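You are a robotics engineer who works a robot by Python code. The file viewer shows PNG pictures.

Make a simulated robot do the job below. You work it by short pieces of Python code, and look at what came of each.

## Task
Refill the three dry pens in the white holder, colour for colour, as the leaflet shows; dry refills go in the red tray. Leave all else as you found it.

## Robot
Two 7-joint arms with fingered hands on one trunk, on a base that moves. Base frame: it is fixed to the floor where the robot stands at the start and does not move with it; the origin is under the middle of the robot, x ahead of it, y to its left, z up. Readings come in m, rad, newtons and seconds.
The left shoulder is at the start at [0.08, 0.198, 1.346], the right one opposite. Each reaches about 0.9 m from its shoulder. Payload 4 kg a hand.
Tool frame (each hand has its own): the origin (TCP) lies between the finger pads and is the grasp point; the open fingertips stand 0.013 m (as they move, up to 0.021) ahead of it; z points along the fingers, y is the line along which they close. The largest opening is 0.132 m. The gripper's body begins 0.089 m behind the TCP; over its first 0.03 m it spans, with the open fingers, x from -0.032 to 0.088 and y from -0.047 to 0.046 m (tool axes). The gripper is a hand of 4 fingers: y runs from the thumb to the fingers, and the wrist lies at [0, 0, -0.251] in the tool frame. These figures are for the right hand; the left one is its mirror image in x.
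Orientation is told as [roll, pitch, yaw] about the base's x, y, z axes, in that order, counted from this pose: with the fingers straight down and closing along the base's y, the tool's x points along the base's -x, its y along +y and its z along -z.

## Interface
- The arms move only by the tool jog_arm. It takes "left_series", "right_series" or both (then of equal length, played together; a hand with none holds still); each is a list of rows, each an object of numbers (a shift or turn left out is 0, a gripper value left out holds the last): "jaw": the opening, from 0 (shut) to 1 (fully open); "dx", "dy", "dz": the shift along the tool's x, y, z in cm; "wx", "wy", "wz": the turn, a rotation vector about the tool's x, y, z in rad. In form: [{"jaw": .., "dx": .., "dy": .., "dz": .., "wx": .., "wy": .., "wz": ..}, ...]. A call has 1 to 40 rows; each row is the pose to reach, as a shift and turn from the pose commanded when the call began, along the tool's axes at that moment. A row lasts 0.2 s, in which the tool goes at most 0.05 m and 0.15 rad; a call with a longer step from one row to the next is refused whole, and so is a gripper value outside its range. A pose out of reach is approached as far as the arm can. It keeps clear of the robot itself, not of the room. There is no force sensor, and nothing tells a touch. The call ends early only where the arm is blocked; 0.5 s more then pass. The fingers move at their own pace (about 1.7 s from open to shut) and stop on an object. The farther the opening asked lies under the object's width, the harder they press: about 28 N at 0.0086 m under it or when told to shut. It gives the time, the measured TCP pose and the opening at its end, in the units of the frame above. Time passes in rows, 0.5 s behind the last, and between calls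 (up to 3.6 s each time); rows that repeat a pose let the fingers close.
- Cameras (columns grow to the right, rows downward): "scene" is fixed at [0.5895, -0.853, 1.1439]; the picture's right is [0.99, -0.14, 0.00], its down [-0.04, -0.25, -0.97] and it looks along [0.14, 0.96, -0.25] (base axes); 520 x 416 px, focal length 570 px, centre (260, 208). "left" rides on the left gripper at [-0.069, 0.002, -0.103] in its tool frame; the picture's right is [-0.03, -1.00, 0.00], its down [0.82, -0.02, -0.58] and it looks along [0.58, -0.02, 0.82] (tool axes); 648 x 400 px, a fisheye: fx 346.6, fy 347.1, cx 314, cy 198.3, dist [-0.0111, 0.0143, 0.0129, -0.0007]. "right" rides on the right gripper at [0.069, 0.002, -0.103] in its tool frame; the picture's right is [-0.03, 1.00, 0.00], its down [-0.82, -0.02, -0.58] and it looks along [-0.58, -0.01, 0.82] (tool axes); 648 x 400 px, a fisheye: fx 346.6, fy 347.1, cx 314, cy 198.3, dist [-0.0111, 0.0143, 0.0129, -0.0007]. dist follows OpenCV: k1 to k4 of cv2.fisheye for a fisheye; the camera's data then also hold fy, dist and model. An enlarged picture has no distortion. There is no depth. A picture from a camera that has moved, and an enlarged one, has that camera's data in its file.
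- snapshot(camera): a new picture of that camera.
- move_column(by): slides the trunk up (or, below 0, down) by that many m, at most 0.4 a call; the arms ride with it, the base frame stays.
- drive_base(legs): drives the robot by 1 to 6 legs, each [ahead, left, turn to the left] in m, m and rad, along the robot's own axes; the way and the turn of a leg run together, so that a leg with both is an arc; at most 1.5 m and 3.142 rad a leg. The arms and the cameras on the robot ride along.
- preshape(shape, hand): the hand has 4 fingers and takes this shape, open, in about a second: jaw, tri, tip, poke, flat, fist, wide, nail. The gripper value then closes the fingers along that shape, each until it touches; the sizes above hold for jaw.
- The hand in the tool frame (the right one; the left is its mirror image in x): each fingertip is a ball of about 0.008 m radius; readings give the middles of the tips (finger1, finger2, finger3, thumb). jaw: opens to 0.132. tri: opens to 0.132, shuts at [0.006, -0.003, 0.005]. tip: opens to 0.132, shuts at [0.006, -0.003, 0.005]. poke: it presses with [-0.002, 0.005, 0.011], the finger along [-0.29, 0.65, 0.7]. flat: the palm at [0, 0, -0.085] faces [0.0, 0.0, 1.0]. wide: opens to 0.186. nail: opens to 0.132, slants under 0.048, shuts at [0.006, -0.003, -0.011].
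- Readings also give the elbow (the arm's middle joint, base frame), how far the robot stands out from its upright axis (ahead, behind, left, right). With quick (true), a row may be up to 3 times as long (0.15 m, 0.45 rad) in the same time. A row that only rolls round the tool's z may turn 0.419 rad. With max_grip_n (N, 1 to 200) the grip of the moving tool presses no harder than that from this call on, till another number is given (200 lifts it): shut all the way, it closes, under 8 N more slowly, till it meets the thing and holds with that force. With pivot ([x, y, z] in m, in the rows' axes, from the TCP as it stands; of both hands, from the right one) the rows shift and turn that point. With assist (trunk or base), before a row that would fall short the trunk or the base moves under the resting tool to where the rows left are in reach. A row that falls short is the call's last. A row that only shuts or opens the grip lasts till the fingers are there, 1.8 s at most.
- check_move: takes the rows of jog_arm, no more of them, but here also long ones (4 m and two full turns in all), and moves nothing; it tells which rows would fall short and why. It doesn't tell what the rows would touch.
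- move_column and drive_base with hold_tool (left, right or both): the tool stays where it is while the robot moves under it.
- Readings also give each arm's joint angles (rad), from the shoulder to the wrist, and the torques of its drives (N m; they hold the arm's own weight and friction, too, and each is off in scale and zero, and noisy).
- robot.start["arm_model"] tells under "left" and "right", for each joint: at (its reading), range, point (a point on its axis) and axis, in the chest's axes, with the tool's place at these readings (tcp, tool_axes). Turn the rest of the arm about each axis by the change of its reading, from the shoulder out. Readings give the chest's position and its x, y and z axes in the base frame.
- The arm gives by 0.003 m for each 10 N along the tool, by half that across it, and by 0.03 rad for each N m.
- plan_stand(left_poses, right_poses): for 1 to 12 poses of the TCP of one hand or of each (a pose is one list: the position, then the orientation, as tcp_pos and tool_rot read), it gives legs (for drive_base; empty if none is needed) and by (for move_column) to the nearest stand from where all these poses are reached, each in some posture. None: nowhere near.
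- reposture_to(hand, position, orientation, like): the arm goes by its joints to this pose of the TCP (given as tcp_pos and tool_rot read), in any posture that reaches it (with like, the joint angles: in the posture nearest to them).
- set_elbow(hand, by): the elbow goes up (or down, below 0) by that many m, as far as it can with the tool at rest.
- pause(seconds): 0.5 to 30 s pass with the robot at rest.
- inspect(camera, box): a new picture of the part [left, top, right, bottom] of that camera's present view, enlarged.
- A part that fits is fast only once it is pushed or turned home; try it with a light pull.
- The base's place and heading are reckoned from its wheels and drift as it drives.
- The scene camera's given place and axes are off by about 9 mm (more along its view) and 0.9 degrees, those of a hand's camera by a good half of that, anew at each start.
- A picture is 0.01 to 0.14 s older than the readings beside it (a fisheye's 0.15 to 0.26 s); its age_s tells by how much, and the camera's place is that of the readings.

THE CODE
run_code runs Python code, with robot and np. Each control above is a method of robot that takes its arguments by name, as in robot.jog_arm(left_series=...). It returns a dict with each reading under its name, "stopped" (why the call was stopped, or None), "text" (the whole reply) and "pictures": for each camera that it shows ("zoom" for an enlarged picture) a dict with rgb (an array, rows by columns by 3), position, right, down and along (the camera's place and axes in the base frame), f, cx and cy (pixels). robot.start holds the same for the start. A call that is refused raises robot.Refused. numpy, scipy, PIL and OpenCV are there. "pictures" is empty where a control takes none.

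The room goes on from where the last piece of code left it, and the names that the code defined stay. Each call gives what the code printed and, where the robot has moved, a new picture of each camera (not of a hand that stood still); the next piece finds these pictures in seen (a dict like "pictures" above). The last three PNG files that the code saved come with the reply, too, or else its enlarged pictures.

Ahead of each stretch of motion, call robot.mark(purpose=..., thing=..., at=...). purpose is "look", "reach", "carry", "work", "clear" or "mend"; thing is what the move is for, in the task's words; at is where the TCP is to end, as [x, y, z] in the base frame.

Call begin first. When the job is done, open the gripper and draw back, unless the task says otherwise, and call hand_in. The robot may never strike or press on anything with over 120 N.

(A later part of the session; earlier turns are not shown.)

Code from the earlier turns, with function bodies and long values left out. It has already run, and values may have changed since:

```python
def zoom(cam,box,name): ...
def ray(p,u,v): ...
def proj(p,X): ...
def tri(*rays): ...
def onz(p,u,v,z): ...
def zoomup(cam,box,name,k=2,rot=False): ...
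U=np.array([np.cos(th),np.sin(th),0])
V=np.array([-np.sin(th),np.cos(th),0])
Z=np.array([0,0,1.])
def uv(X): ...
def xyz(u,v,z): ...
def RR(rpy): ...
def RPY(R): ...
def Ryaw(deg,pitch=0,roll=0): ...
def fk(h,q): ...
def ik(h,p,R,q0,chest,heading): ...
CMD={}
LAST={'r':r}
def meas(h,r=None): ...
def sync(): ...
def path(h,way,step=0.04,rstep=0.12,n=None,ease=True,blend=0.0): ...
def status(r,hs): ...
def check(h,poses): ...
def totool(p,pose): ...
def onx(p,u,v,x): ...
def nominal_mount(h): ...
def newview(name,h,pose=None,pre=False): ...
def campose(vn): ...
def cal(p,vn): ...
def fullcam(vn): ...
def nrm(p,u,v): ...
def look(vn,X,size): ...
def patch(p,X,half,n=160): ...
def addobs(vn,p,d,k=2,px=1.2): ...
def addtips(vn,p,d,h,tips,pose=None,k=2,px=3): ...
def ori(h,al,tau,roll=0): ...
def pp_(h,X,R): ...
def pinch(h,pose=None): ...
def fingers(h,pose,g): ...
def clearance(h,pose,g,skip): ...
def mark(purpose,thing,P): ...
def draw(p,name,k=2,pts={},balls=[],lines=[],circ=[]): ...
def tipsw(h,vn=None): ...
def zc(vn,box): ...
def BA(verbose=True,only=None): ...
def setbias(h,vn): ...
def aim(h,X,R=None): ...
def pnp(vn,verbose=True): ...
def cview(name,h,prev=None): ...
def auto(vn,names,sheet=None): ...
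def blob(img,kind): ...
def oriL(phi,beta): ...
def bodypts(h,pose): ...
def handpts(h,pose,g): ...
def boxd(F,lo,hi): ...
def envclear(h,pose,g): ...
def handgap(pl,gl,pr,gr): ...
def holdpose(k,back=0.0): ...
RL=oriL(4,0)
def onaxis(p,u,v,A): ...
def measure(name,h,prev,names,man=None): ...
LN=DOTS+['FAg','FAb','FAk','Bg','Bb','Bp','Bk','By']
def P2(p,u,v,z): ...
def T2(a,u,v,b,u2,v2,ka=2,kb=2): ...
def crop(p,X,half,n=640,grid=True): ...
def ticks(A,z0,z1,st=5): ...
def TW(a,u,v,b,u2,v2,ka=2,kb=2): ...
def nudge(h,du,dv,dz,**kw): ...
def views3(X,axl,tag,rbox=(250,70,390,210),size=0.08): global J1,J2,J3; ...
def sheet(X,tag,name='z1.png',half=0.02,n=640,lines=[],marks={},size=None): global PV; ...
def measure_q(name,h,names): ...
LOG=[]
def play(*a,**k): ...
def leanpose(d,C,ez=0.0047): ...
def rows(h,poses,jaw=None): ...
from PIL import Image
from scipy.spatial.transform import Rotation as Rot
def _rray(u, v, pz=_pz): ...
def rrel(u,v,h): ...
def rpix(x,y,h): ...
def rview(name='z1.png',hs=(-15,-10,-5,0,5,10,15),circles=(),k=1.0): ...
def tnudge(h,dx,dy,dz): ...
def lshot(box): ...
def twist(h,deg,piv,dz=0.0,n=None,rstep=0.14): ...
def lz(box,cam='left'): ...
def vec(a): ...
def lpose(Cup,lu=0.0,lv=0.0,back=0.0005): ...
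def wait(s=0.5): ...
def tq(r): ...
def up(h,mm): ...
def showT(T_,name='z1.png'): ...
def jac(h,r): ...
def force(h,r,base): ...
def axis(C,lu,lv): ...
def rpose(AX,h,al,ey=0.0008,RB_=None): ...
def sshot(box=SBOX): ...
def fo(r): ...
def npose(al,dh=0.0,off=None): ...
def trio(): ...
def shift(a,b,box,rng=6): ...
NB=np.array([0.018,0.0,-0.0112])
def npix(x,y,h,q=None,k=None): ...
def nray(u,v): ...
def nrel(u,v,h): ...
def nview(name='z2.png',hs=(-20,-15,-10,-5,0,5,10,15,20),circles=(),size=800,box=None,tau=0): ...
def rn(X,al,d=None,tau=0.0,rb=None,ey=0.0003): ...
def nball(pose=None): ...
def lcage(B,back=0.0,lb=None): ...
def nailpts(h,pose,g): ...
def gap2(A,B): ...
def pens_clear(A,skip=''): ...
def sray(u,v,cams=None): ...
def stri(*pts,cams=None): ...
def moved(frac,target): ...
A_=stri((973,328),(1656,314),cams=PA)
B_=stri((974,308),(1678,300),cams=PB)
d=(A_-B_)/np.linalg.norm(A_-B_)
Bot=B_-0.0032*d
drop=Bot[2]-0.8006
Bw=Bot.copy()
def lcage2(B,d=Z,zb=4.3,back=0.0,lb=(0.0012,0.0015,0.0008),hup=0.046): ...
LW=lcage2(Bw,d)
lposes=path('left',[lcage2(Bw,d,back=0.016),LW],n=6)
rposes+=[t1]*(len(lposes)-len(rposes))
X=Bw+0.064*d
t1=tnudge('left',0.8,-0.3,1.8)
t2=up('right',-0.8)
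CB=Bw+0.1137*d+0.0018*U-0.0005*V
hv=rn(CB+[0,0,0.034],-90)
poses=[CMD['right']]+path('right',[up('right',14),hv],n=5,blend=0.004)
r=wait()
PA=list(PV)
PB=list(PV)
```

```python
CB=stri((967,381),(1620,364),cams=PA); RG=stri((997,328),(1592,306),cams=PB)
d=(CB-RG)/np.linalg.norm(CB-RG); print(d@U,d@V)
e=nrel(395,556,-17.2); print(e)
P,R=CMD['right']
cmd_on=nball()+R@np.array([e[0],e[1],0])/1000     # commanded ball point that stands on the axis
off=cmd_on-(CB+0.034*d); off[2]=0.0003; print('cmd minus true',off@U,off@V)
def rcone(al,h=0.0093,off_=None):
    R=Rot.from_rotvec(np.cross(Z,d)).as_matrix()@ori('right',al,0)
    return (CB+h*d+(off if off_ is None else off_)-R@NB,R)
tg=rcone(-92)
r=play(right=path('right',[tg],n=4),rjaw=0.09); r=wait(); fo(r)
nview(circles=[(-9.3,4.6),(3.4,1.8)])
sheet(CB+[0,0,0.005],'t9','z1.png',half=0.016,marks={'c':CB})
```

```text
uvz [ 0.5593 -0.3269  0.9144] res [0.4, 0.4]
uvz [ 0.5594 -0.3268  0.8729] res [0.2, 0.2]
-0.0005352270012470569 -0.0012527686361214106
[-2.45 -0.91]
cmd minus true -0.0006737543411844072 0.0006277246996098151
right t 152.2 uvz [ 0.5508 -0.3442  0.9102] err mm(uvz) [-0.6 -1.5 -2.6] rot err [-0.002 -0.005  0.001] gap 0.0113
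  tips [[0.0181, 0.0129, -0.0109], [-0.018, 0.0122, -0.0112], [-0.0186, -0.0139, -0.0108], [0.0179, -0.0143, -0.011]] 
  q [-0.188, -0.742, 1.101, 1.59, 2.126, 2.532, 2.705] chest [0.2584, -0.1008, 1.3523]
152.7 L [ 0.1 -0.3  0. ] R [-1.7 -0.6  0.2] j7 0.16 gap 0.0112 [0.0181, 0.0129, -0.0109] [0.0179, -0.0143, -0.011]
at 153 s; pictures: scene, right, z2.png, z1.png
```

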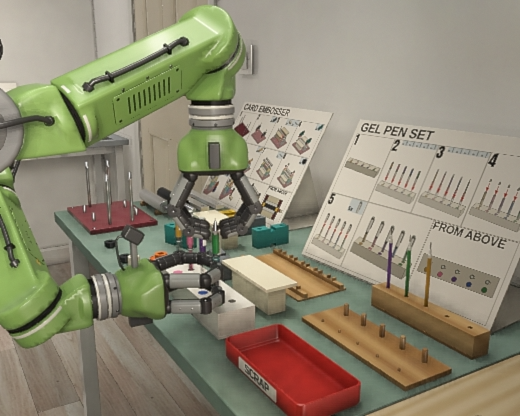

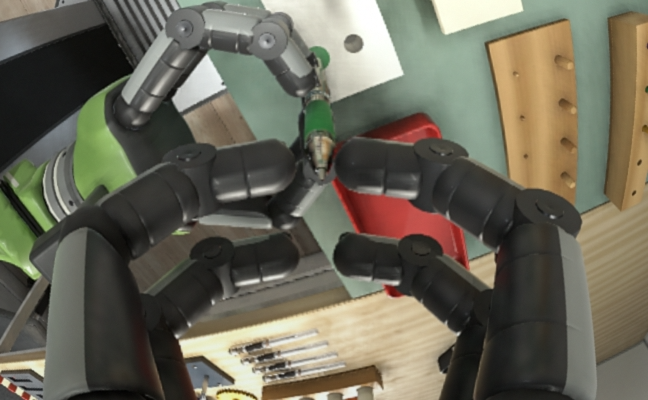

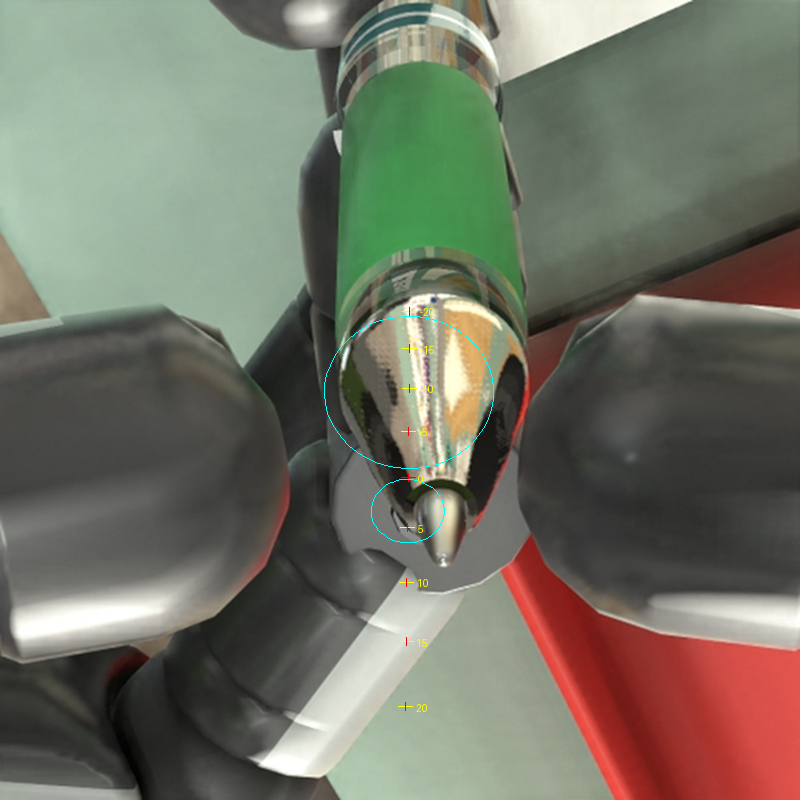

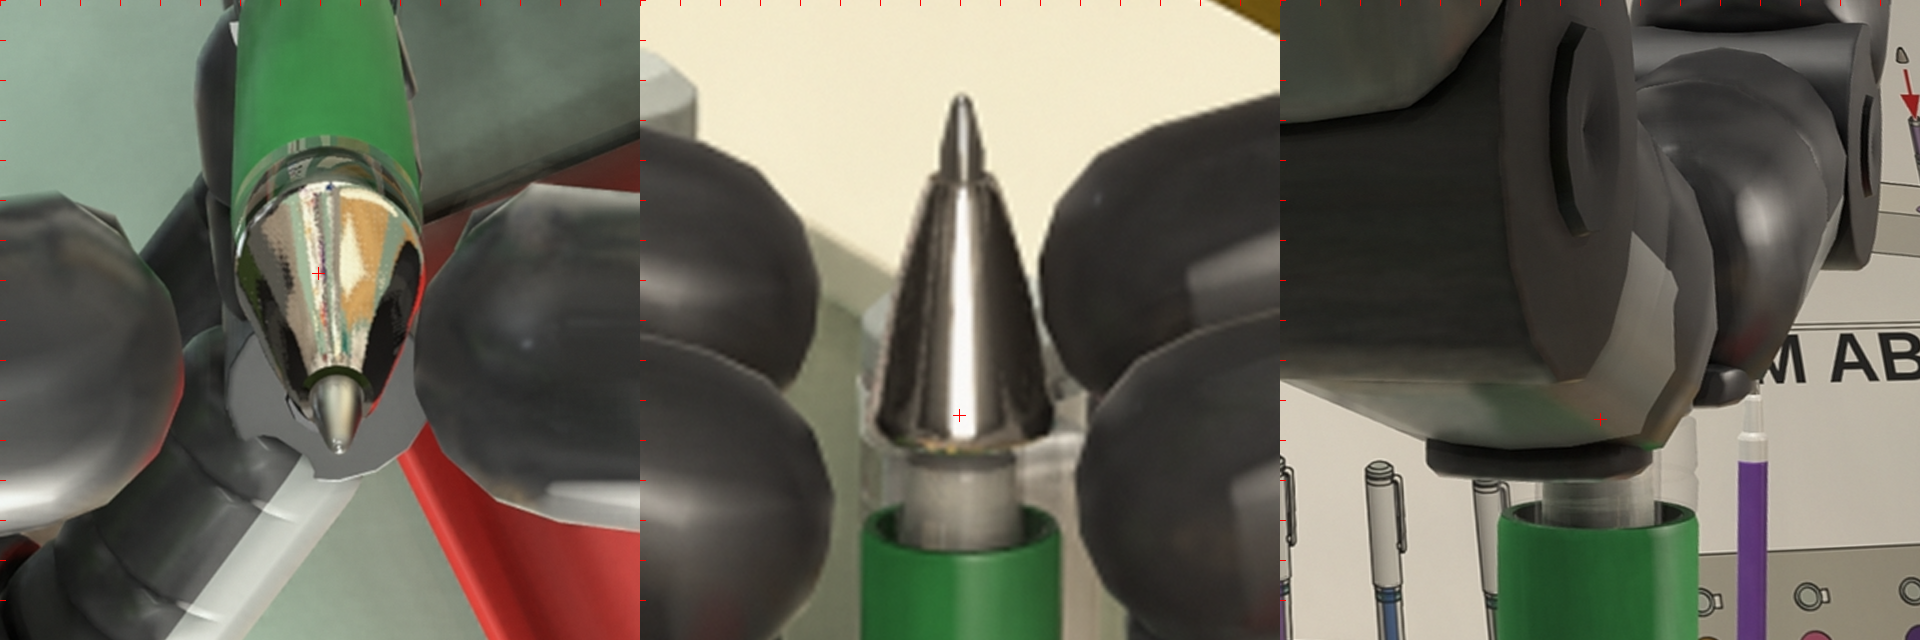

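```python
def spin(deg,piv=None,rstep=0.28,jaw=None,h='right',pre=0,**kw):
    "roll about the tool's z through the pinch; deg>0 is counter-clockwise from above"
    piv=np.array(NB+[0,0.0003,0]) if piv is None else np.array(piv)
    a=np.radians(deg); n=int(np.ceil(abs(a)/rstep))+1
    w=np.minimum(1,np.minimum(np.arange(n)+1,n-np.arange(n))/2.0); s=np.cumsum(w)/w.sum()
    rws=[{} for _ in range(pre)]+[{'wz':float(-a*x)} for x in s]
    if jaw is not None:
        for rw in rws: rw['jaw']=jaw
    r=robot.jog_arm(**{h+'_series':rws},pivot=[float(x) for x in piv],**kw)
    P,R=CMD[h]; Rn_=R@Rot.from_rotvec([0,0,-a]).as_matrix(); CMD[h]=(P+R@piv-Rn_@piv,Rn_)
    LAST['r']=r; LOG.append({k:v for k,v in r.items() if k not in('pictures','text')})
    err=np.array(r[h+'_tcp_pos'])-CMD[h][0]
    print('spin t',r['time'],'stopped',r['stopped'],'err',np.round([err@U*1000,err@V*1000,err[2]*1000],1),'j7',r[h+'_joint angles'][6])
    return r
CBOX=[270,0,390,60]
def cshot():
    "the cone's seam in the left camera"
    return robot.inspect(camera='left',box=CBOX)['pictures']['zoom']['rgb']
def trio():
    return [nview(None,hs=(-10,-5,0,5,10),size=480),Image.fromarray(cshot()).resize((480,480)),Image.fromarray(lshot([290,140,370,230])).resize((480,480))]
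t1=tnudge('right',0.4,1.2,-1.8)
mark('work','cone of the green pen',t1[0])
r=play(right=[t1,t1],rjaw=[0.09,0],max_grip_n=20,quiet=True); r=wait(); fo(r)
T_=[trio()]
r=spin(110,rstep=0.22); r=wait(); fo(r); T_.append(trio())
showT(T_)
```

```text
154.5 L [-0.6  0.2  0.5] R [-0.6 -0.6 -2.8] j7 0.18 gap 0.0002 [0.0183, 0.0089, -0.0103] [0.0171, -0.0089, -0.0106]
Traceback (most recent call last):
  File "code120", line 26, in <module>
    r=spin(110,rstep=0.22); r=wait(); fo(r); T_.append(trio())
  File "code120", line 10, in spin
    r=robot.jog_arm(**{h+'_series':rws},pivot=[float(x) for x in piv],**kw)
Refused: row 2 steps farther than a row can; nothing moved
at 155 s; pictures: scene, right, left, 1594_zoom.png, 1595_zoom.png, 1596_zoom.png
```

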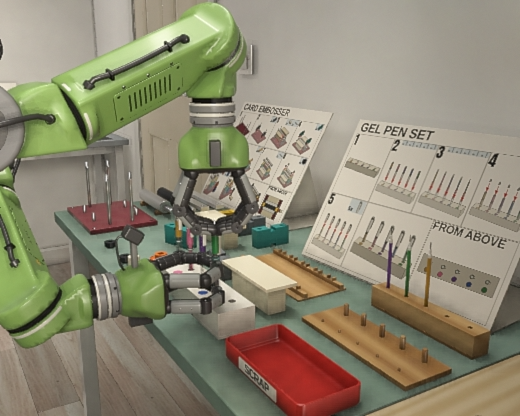

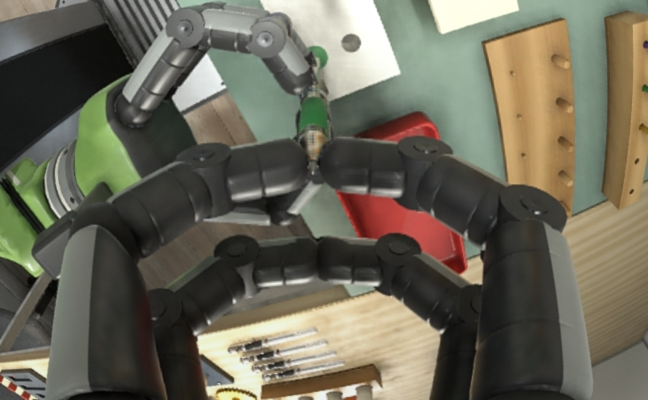

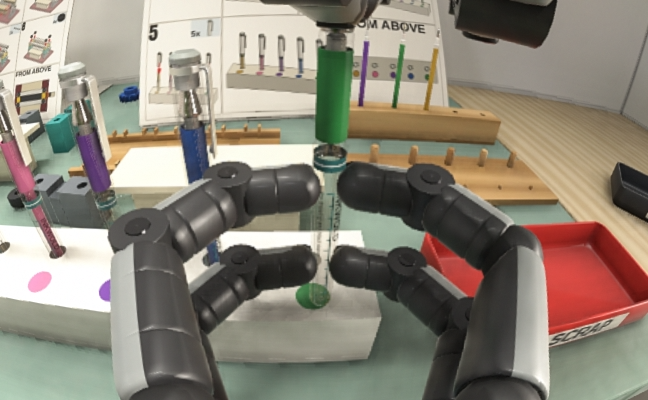

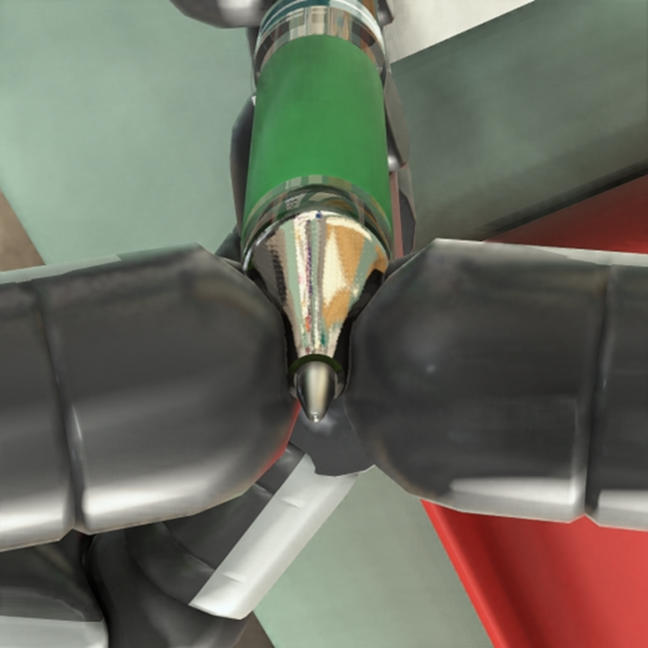

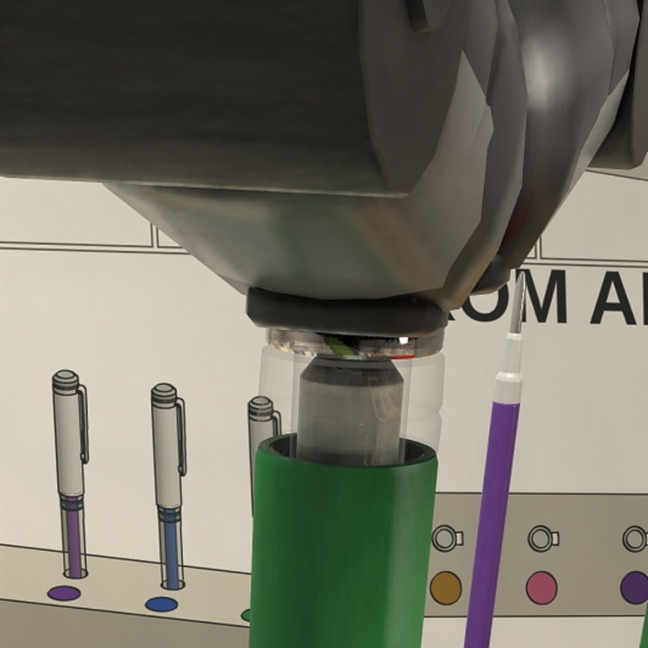

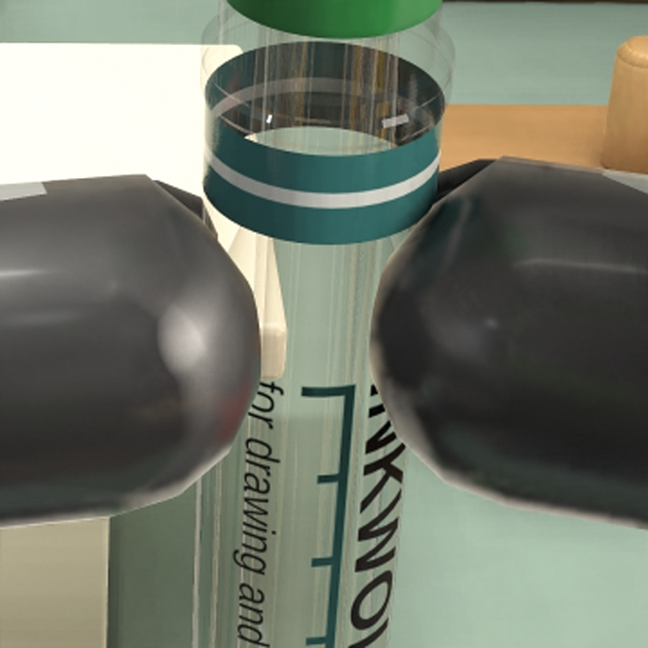

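```python
def turn(deg,rstep=0.145,dz=0.0,jaw=None,pre=0,piv=None,quiet=True,**kw):
    piv=NB+[0,0.0,0] if piv is None else piv
    poses=[CMD['right']]*pre+twist('right',deg,np.array(piv),dz=dz,rstep=rstep)
    r=play(right=poses,rjaw=jaw,quiet=quiet,**kw)
    err=np.array(r['right_tcp_pos'])-CMD['right'][0]
    print('turn t',r['time'],'stopped',r['stopped'],'err',np.round([err@U*1000,err@V*1000,err[2]*1000],1),'j7',r['right_joint angles'][6])
    return r
r=turn(110,dz=0.0003); r=wait(); fo(r); T_.append(trio())
showT(T_)
```

```text
turn t 158.0 stopped None err [-1.1 -0.9  0.4] j7 0.976
158.5 L [ 1.9  0.5 -0.1] R [-2.2 -1.5 -0.3] j7 0.16 gap 0.0002 [0.0181, 0.0089, -0.0099] [0.0171, -0.0089, -0.0106]
at 158 s; pictures: scene, right, left, z1.png
```

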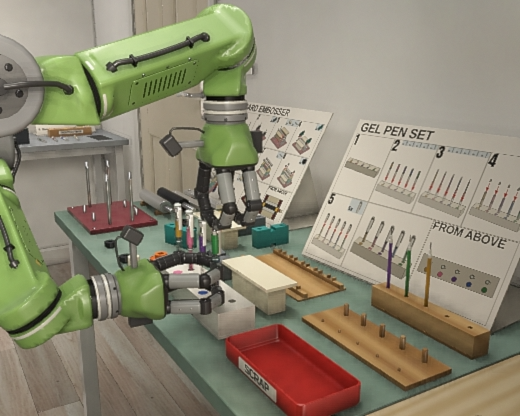

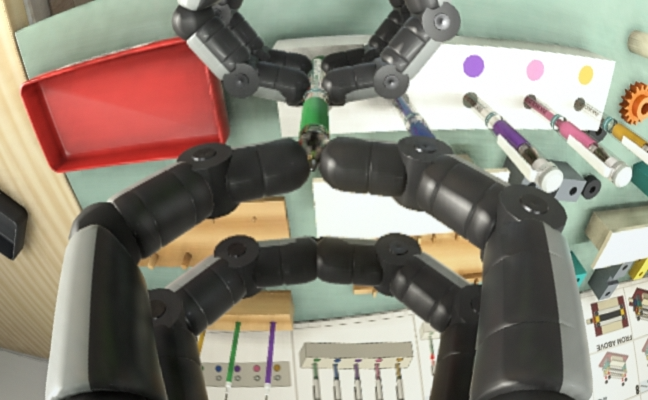

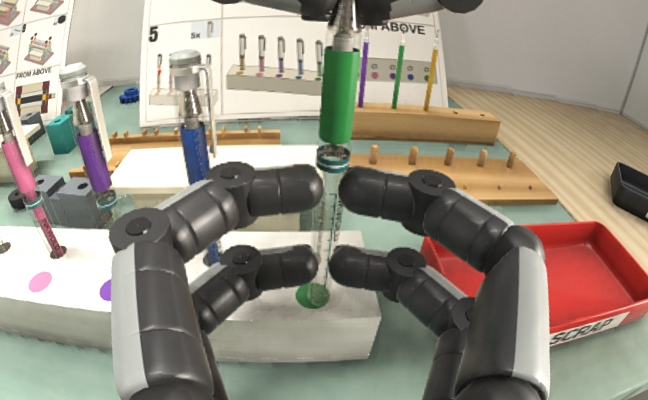

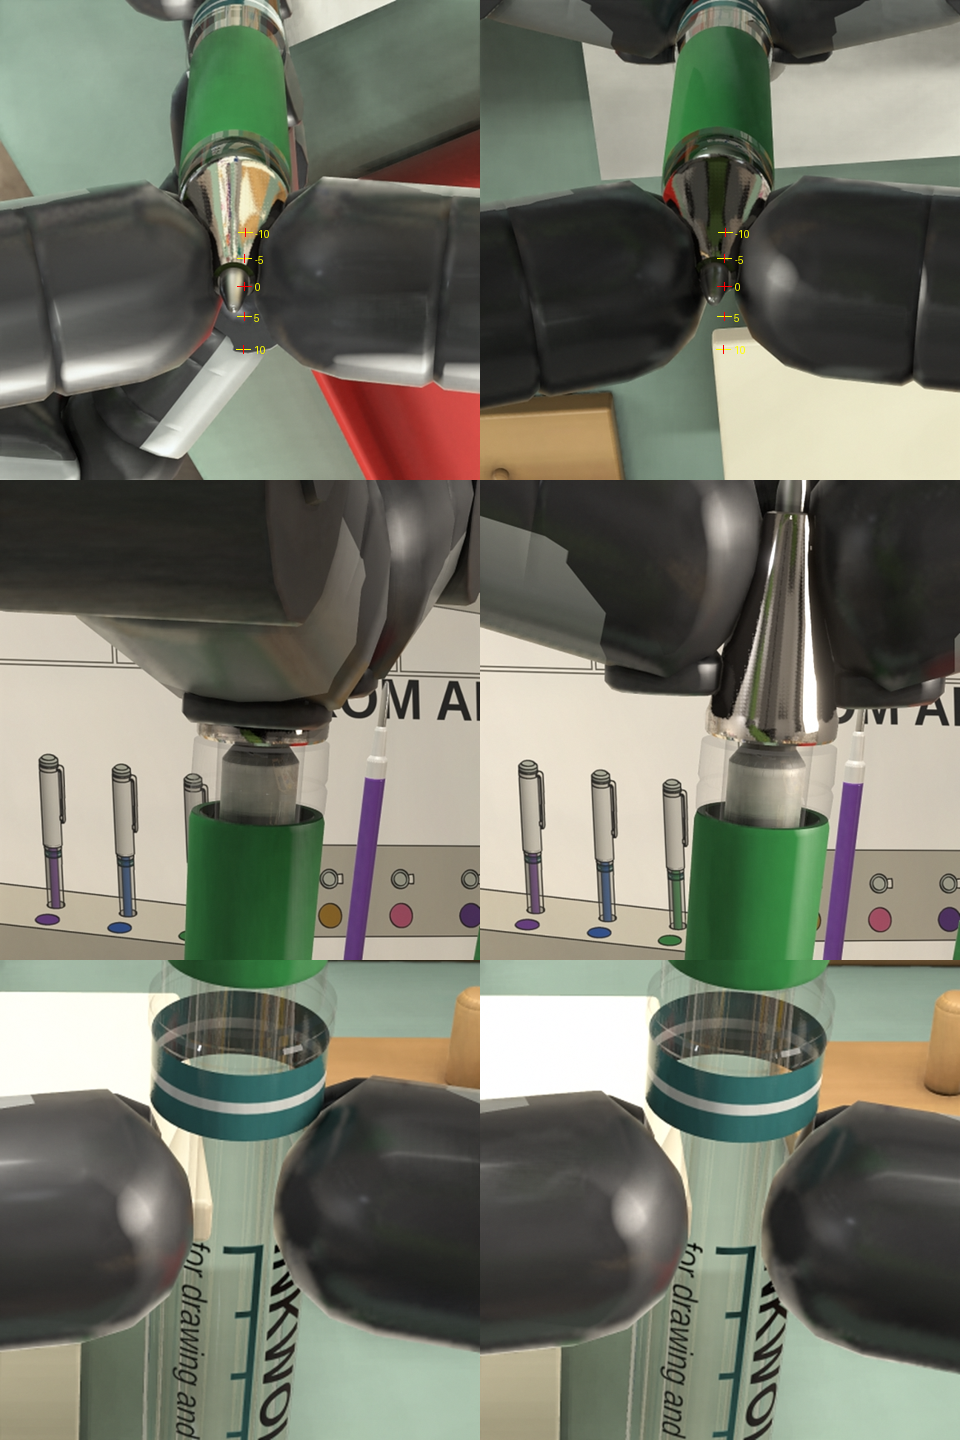

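```python
a=np.array(T_[0][1].resize((648,648),Image.BICUBIC)); b=cshot()
Image.fromarray(np.hstack([a[300:500,240:480],b[300:500,270:510]])).resize((1920,800),Image.BICUBIC).save('z1.png')
sheet(CB+[0,0,0.005],'t9','z2.png',half=0.014,marks={'c':CB})
```

```text
at 158 s; pictures: z1.png, z2.png
```

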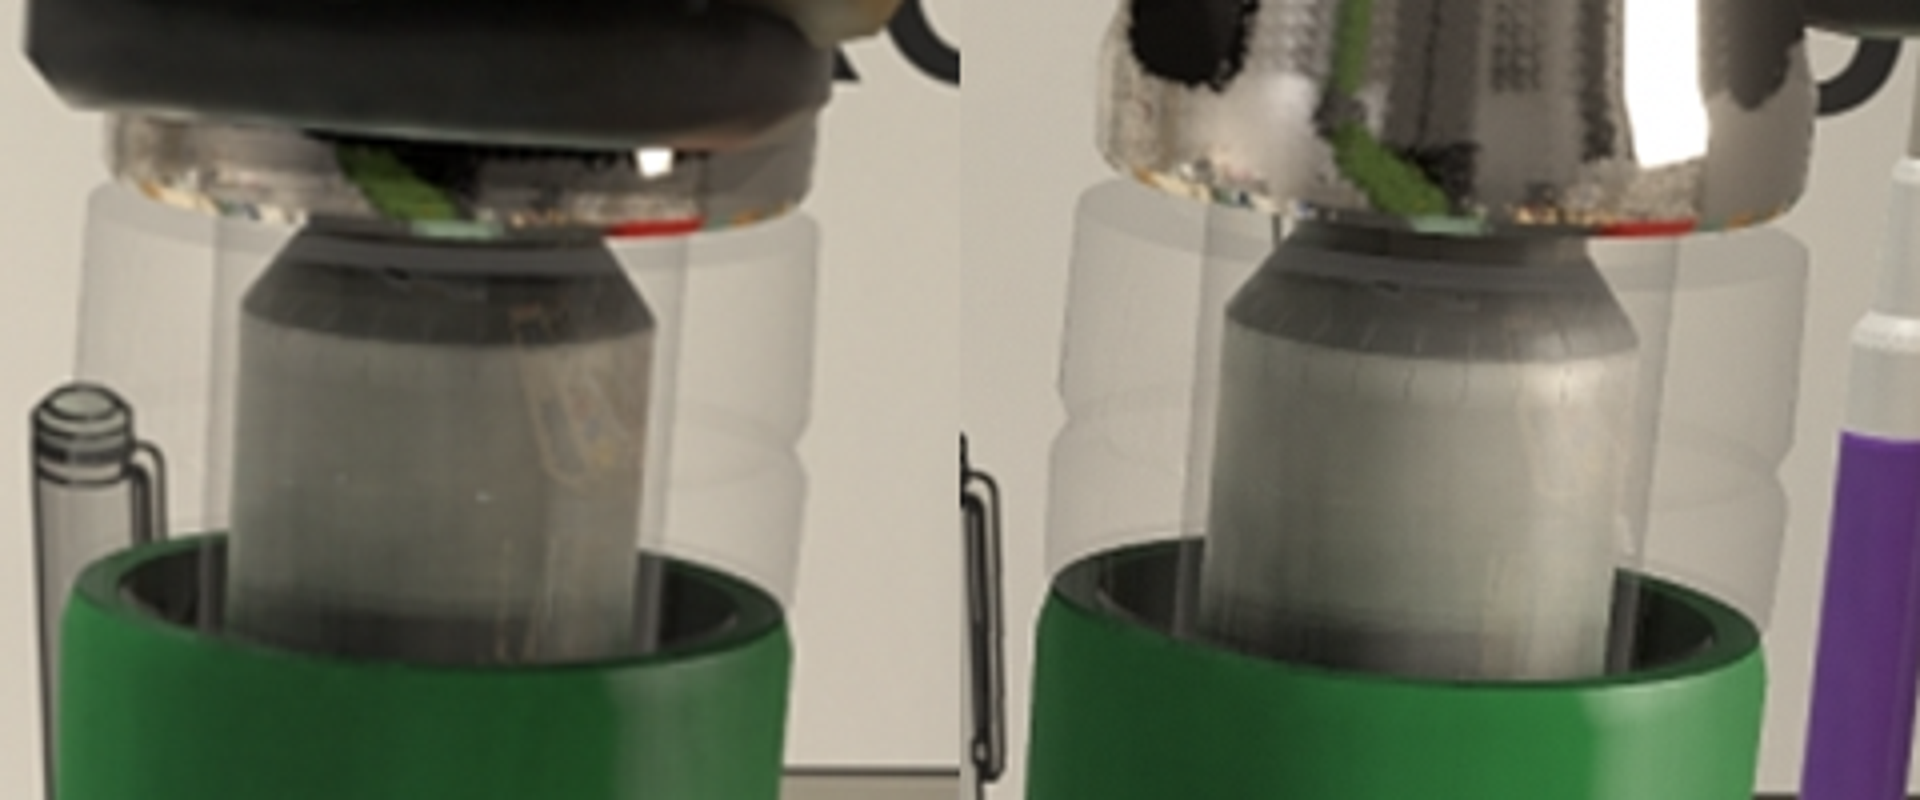

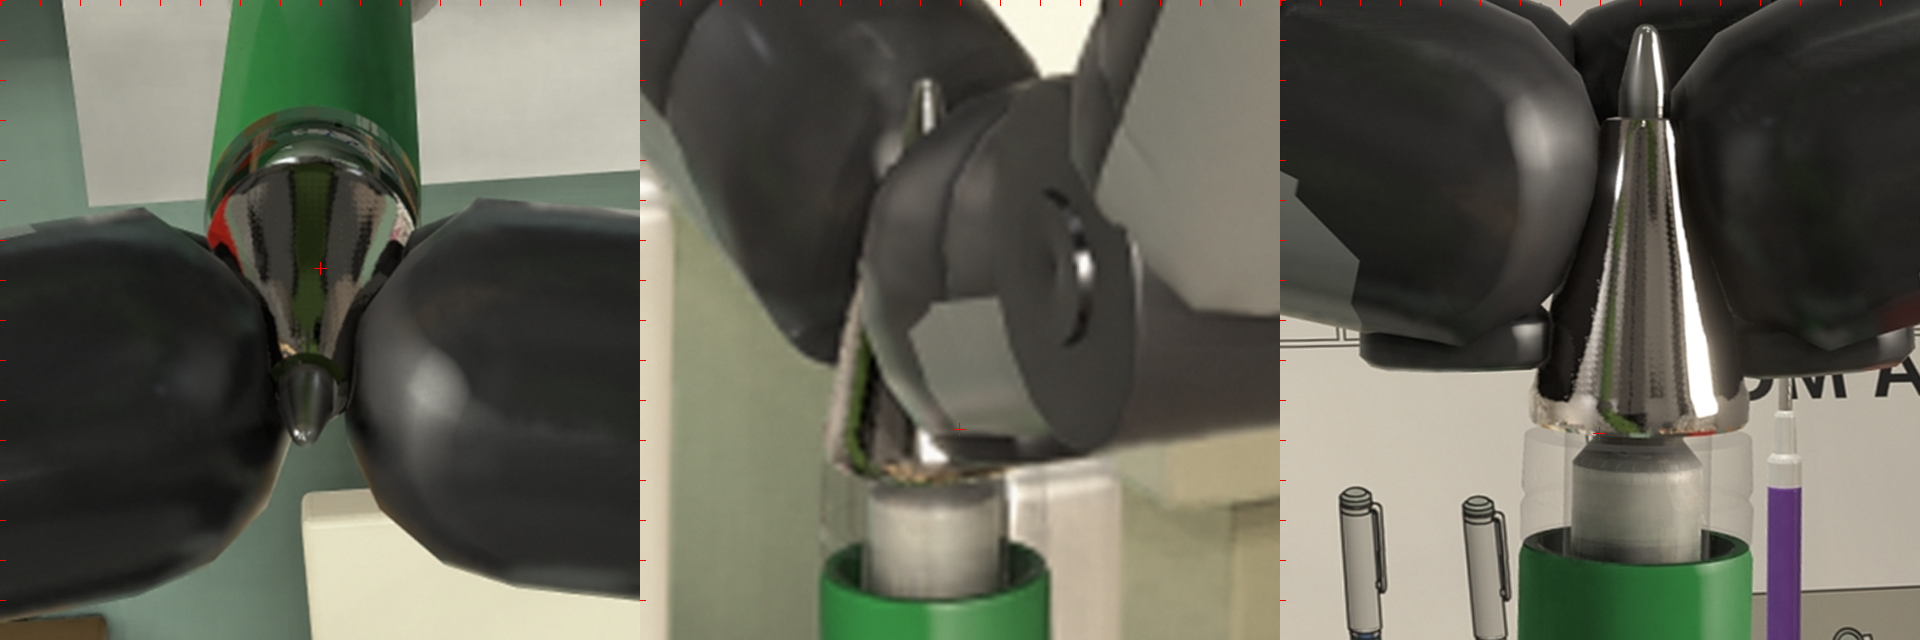

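```python
def twist2(deg,piv,shift=np.zeros(3),rstep=0.145,front=0.4):
    poses=twist('right',deg,np.array(piv),rstep=rstep); n=len(poses)
    return [(P+shift*min(1,(i+1)/(front*n)),R) for i,(P,R) in enumerate(poses)]
def turn(deg,piv=None,shift=(0,0,0),rstep=0.145,jaw=None,pre=0,**kw):
    piv=NB if piv is None else piv
    poses=[CMD['right']]*pre+twist2(deg,piv,vec(np.array(shift)/1000),rstep)
    r=play(right=poses,rjaw=jaw,quiet=True,**kw)
    err=np.array(r['right_tcp_pos'])-CMD['right'][0]
    print('turn t',r['time'],'stopped',r['stopped'],'err',np.round([err@U*1000,err@V*1000,err[2]*1000],1),'j7',r['right_joint angles'][6])
    return r
PV_=NB+[0.0011,-0.0008,0]
r=turn(110,PV_,(2.0,1.6,0)); r=wait(); fo(r); T_.append(trio())
sheet(CB+[0,0,0.005],'t9','z2.png',half=0.014,marks={'c':CB})
showT(T_)
```

```text
turn t 162.0 stopped None err [-1.3 -1.1  0.7] j7 -0.853
162.5 L [-0.6  0.6  1. ] R [ 0.9 -1.4 -2.3] j7 0.2 gap 0.0002 [0.0181, 0.0089, -0.0099] [0.0171, -0.0089, -0.0106]
at 162 s; pictures: scene, right, left, z2.png, z1.png
```

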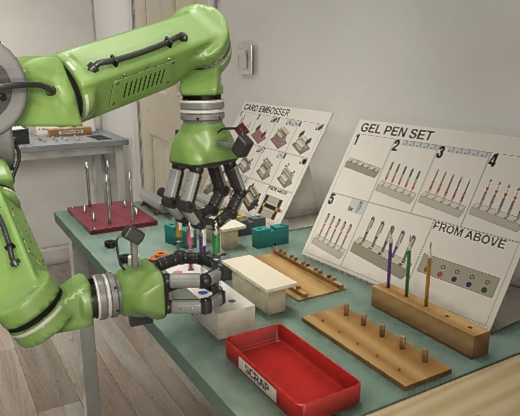

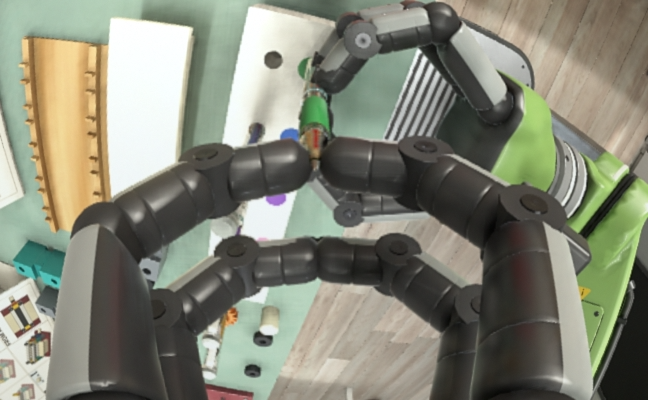

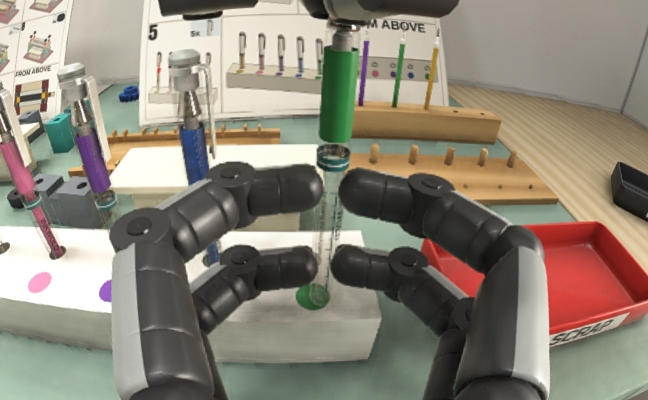

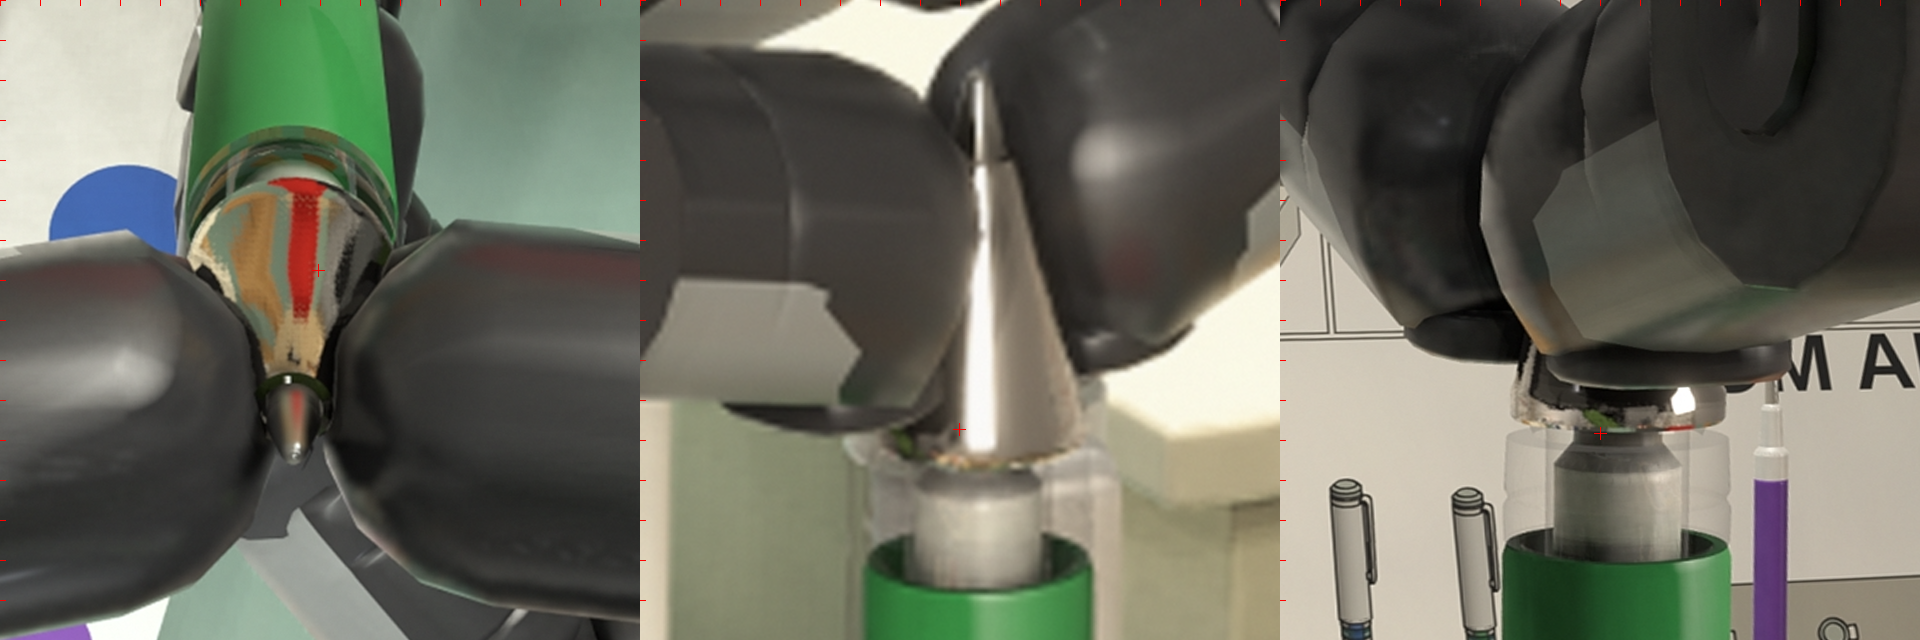

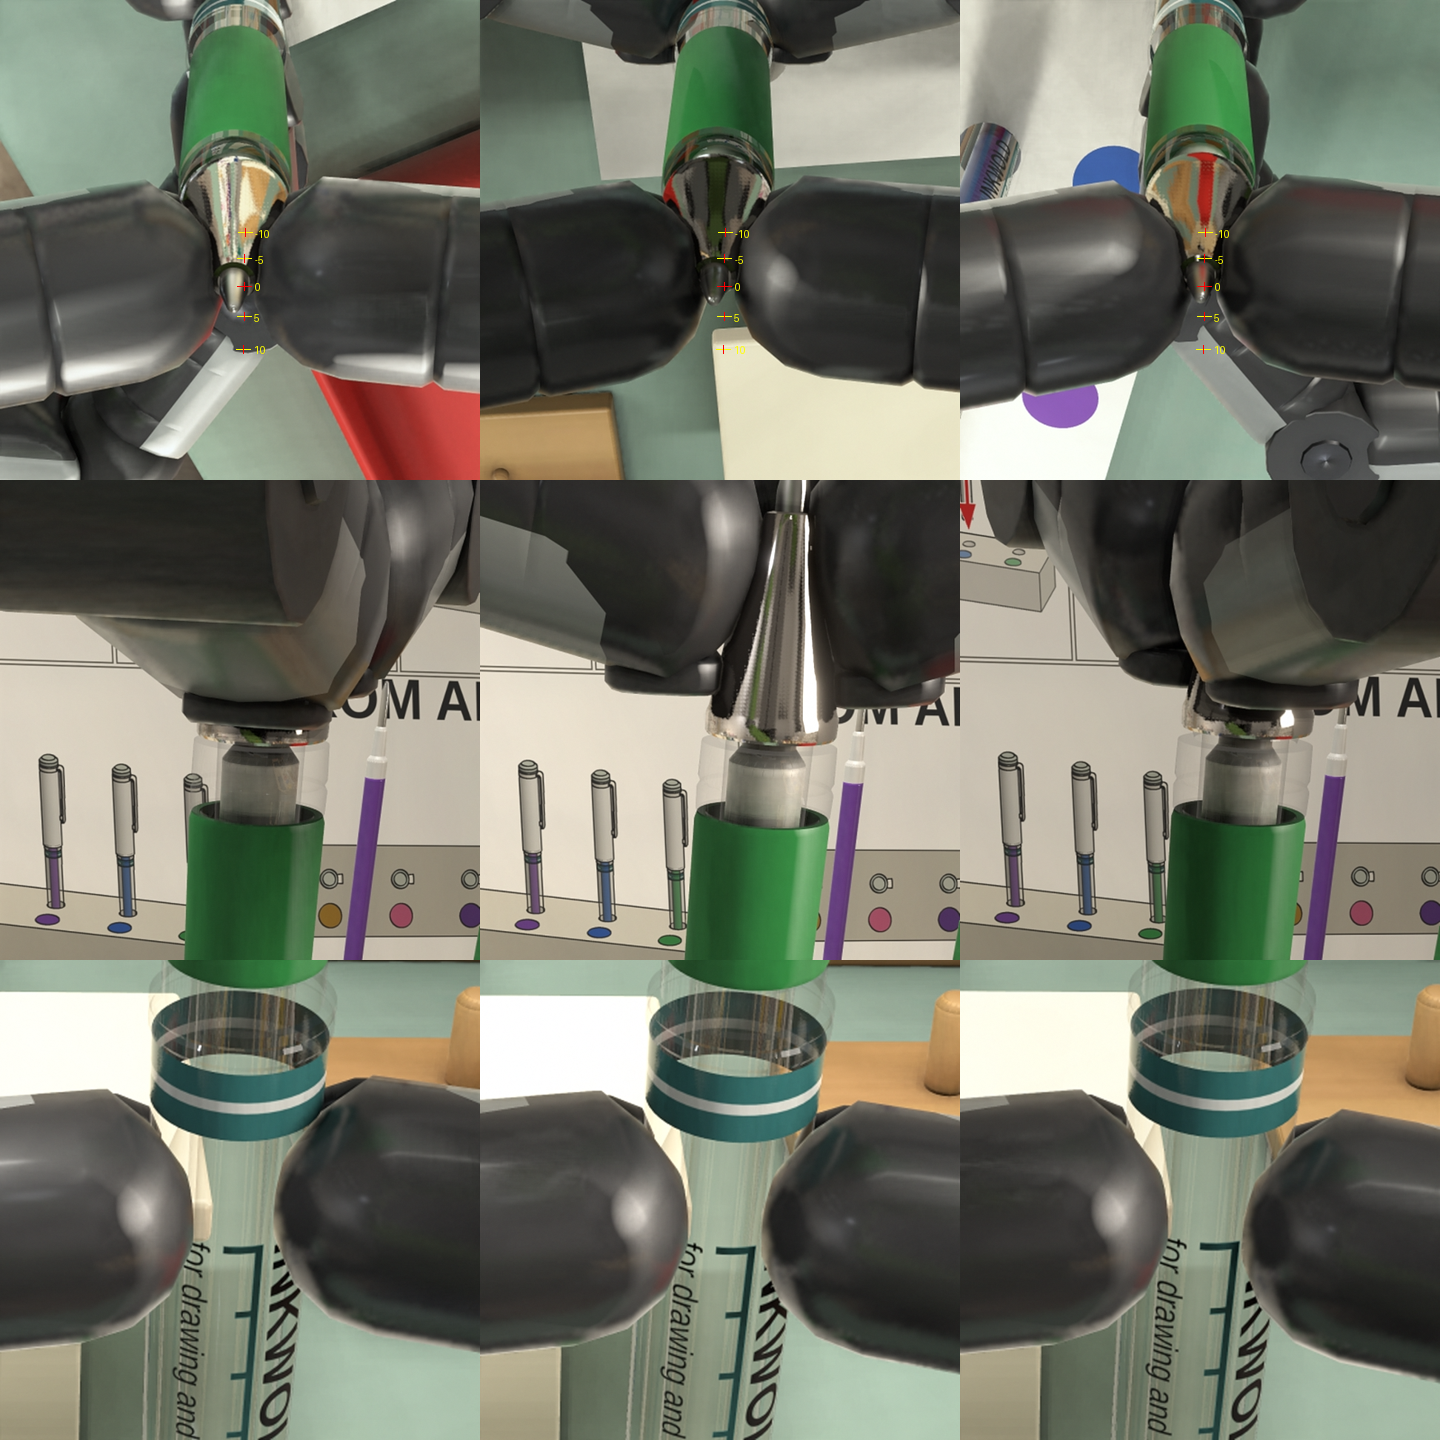

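```python
print(LAST['r']['left_fingertips'],LAST['r']['left_finger_gap'])
p=zoomup('right',[275,45,365,115],'z1.png')
p=zoomup('left',[270,150,390,300],'z2.png')
```

```text
[[-0.0186, 0.009, -0.0115], [0.0183, 0.0101, -0.0118], [0.0181, -0.0111, -0.0112], [-0.0167, -0.0116, -0.0107]] 0.0052
at 162 s; pictures: z1.png, z2.png
```

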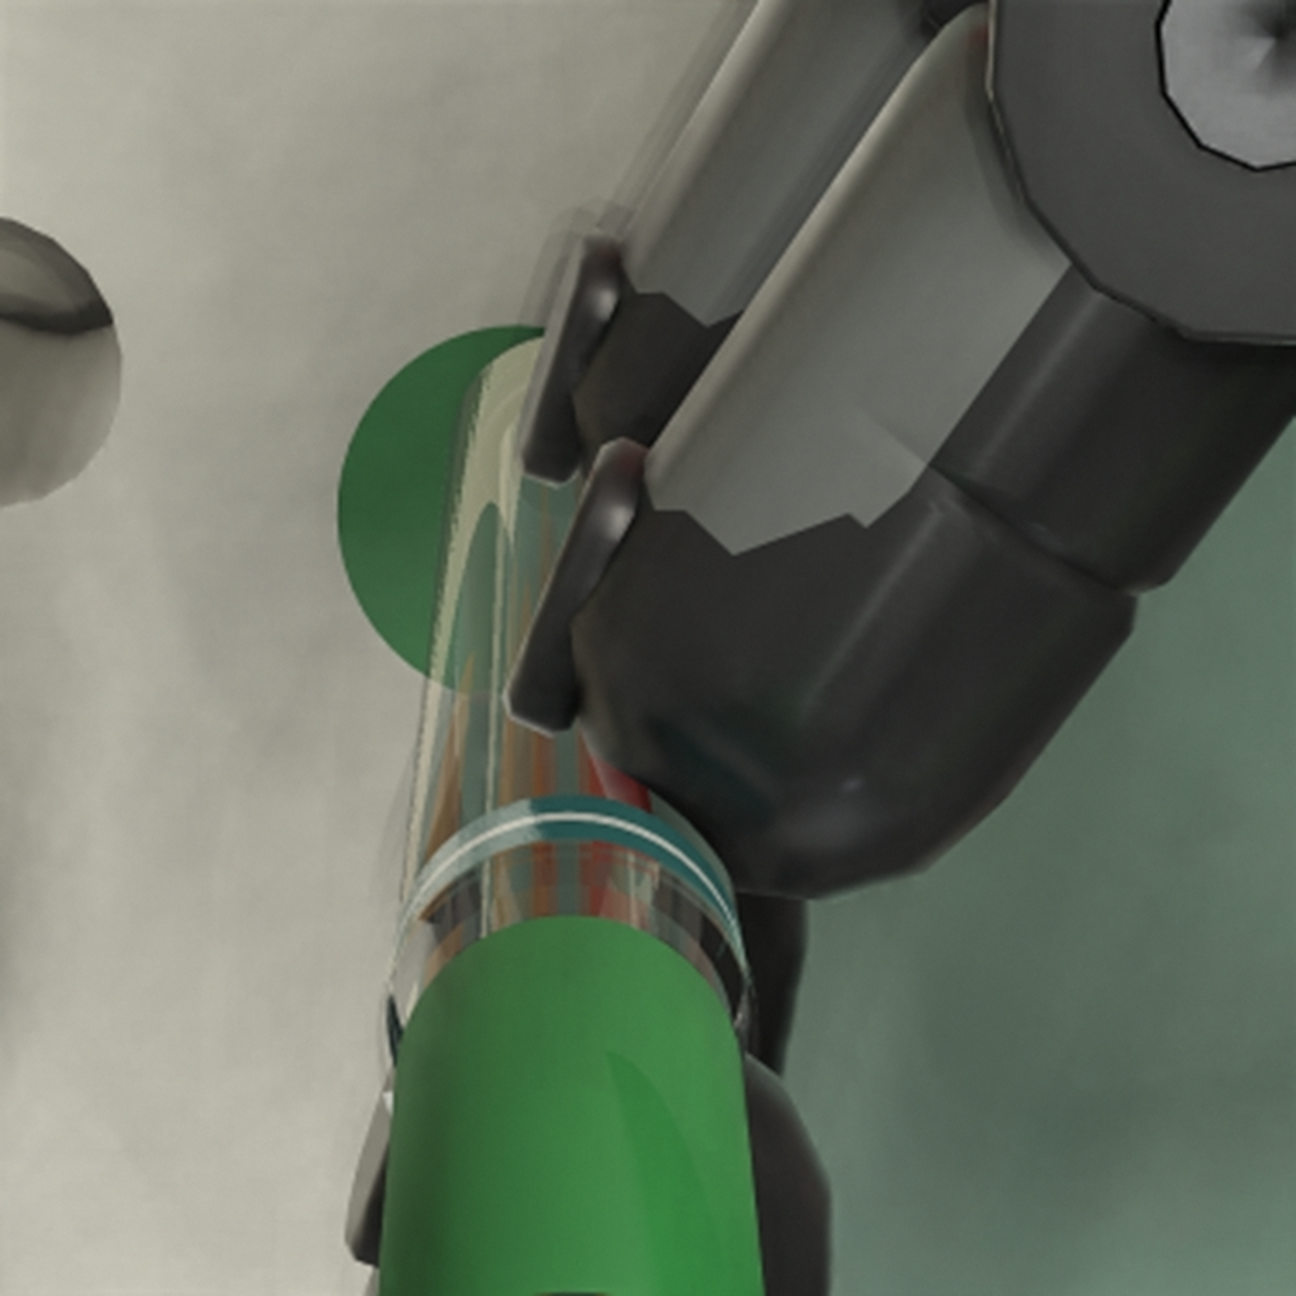

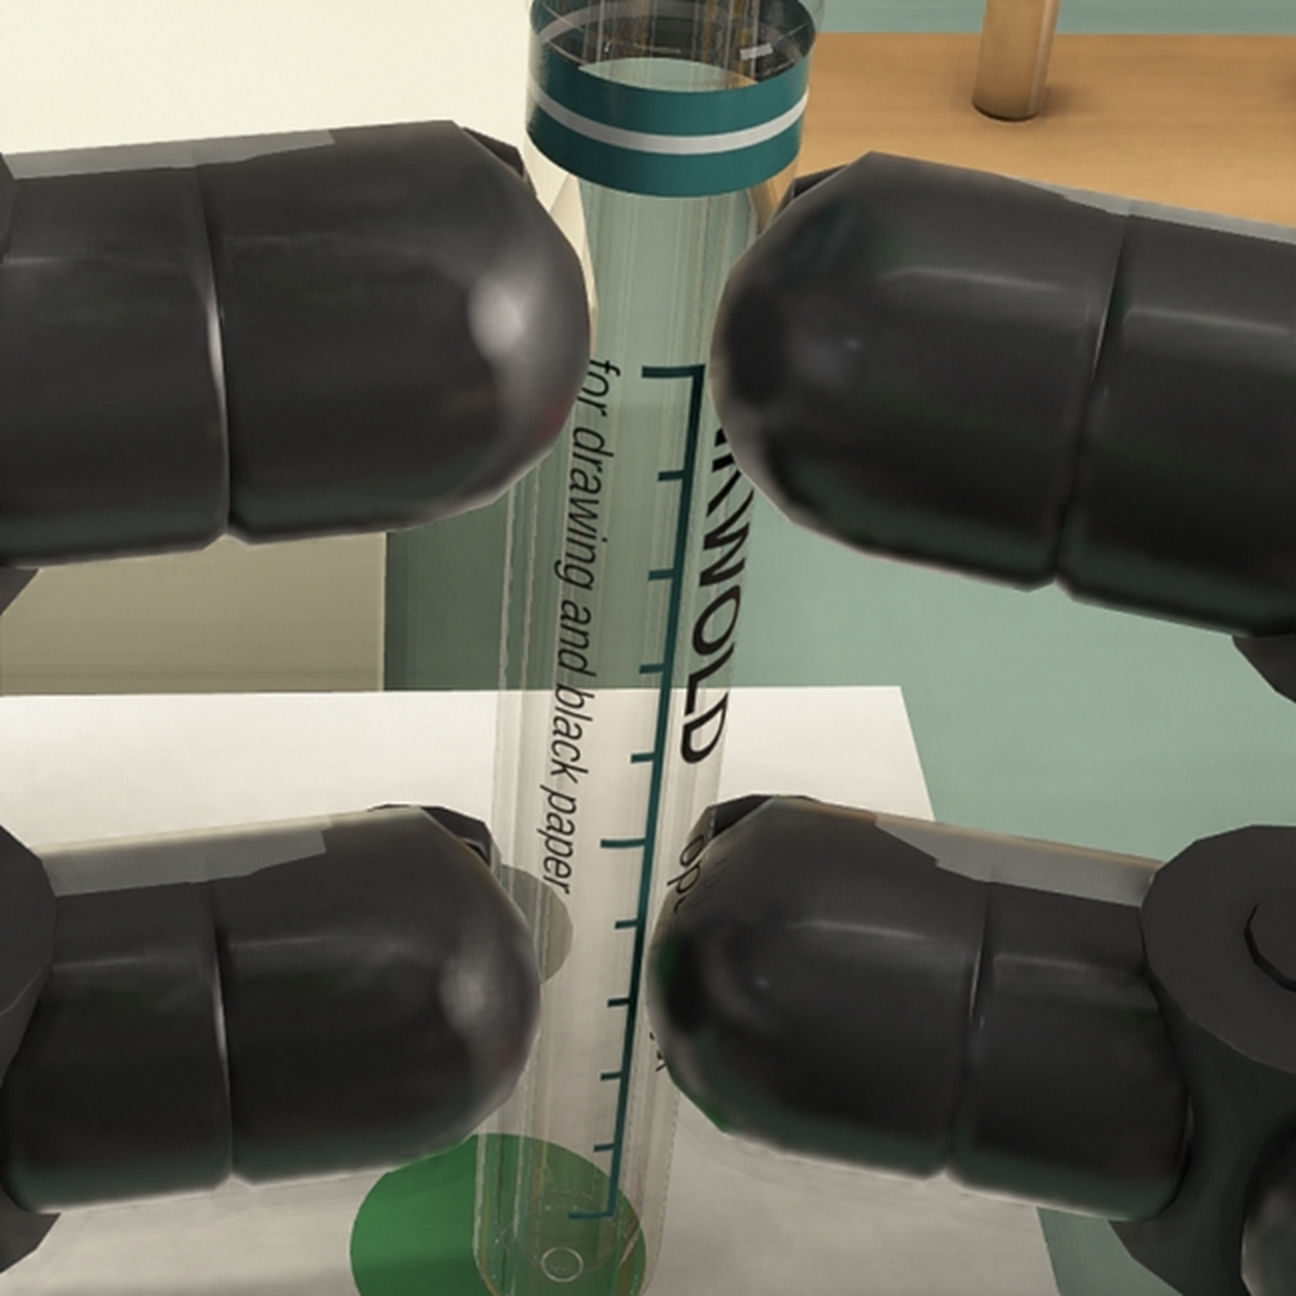

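```python
PV_=NB+[0.0010,-0.0005,0]
r=turn(105,PV_,(-0.3,0.8,0)); r=wait(); fo(r); T_=[trio()]
sheet(CB+[0,0,0.005],'t9','z2.png',half=0.014,marks={'c':CB})
def cmdax(piv):
    P,R=CMD['right']; X=P+R@piv-CB; return np.round([X@U*1000,X@V*1000,X[2]*1000],1)
print(cmdax(PV_),cmdax(NB))
```

```text
turn t 165.8 stopped None err [-1.8 -0.9  0.6] j7 -2.747
166.3 L [-0.3 -1.7  1.1] R [-0.3  1.2 -4. ] j7 0.18 gap 0.0002 [0.0181, 0.0089, -0.0099] [0.0171, -0.0089, -0.0106]
[ 0.8  2.2 11.7] [ 0.2  1.2 11.7]
at 166 s; pictures: scene, right, left, z2.png
```

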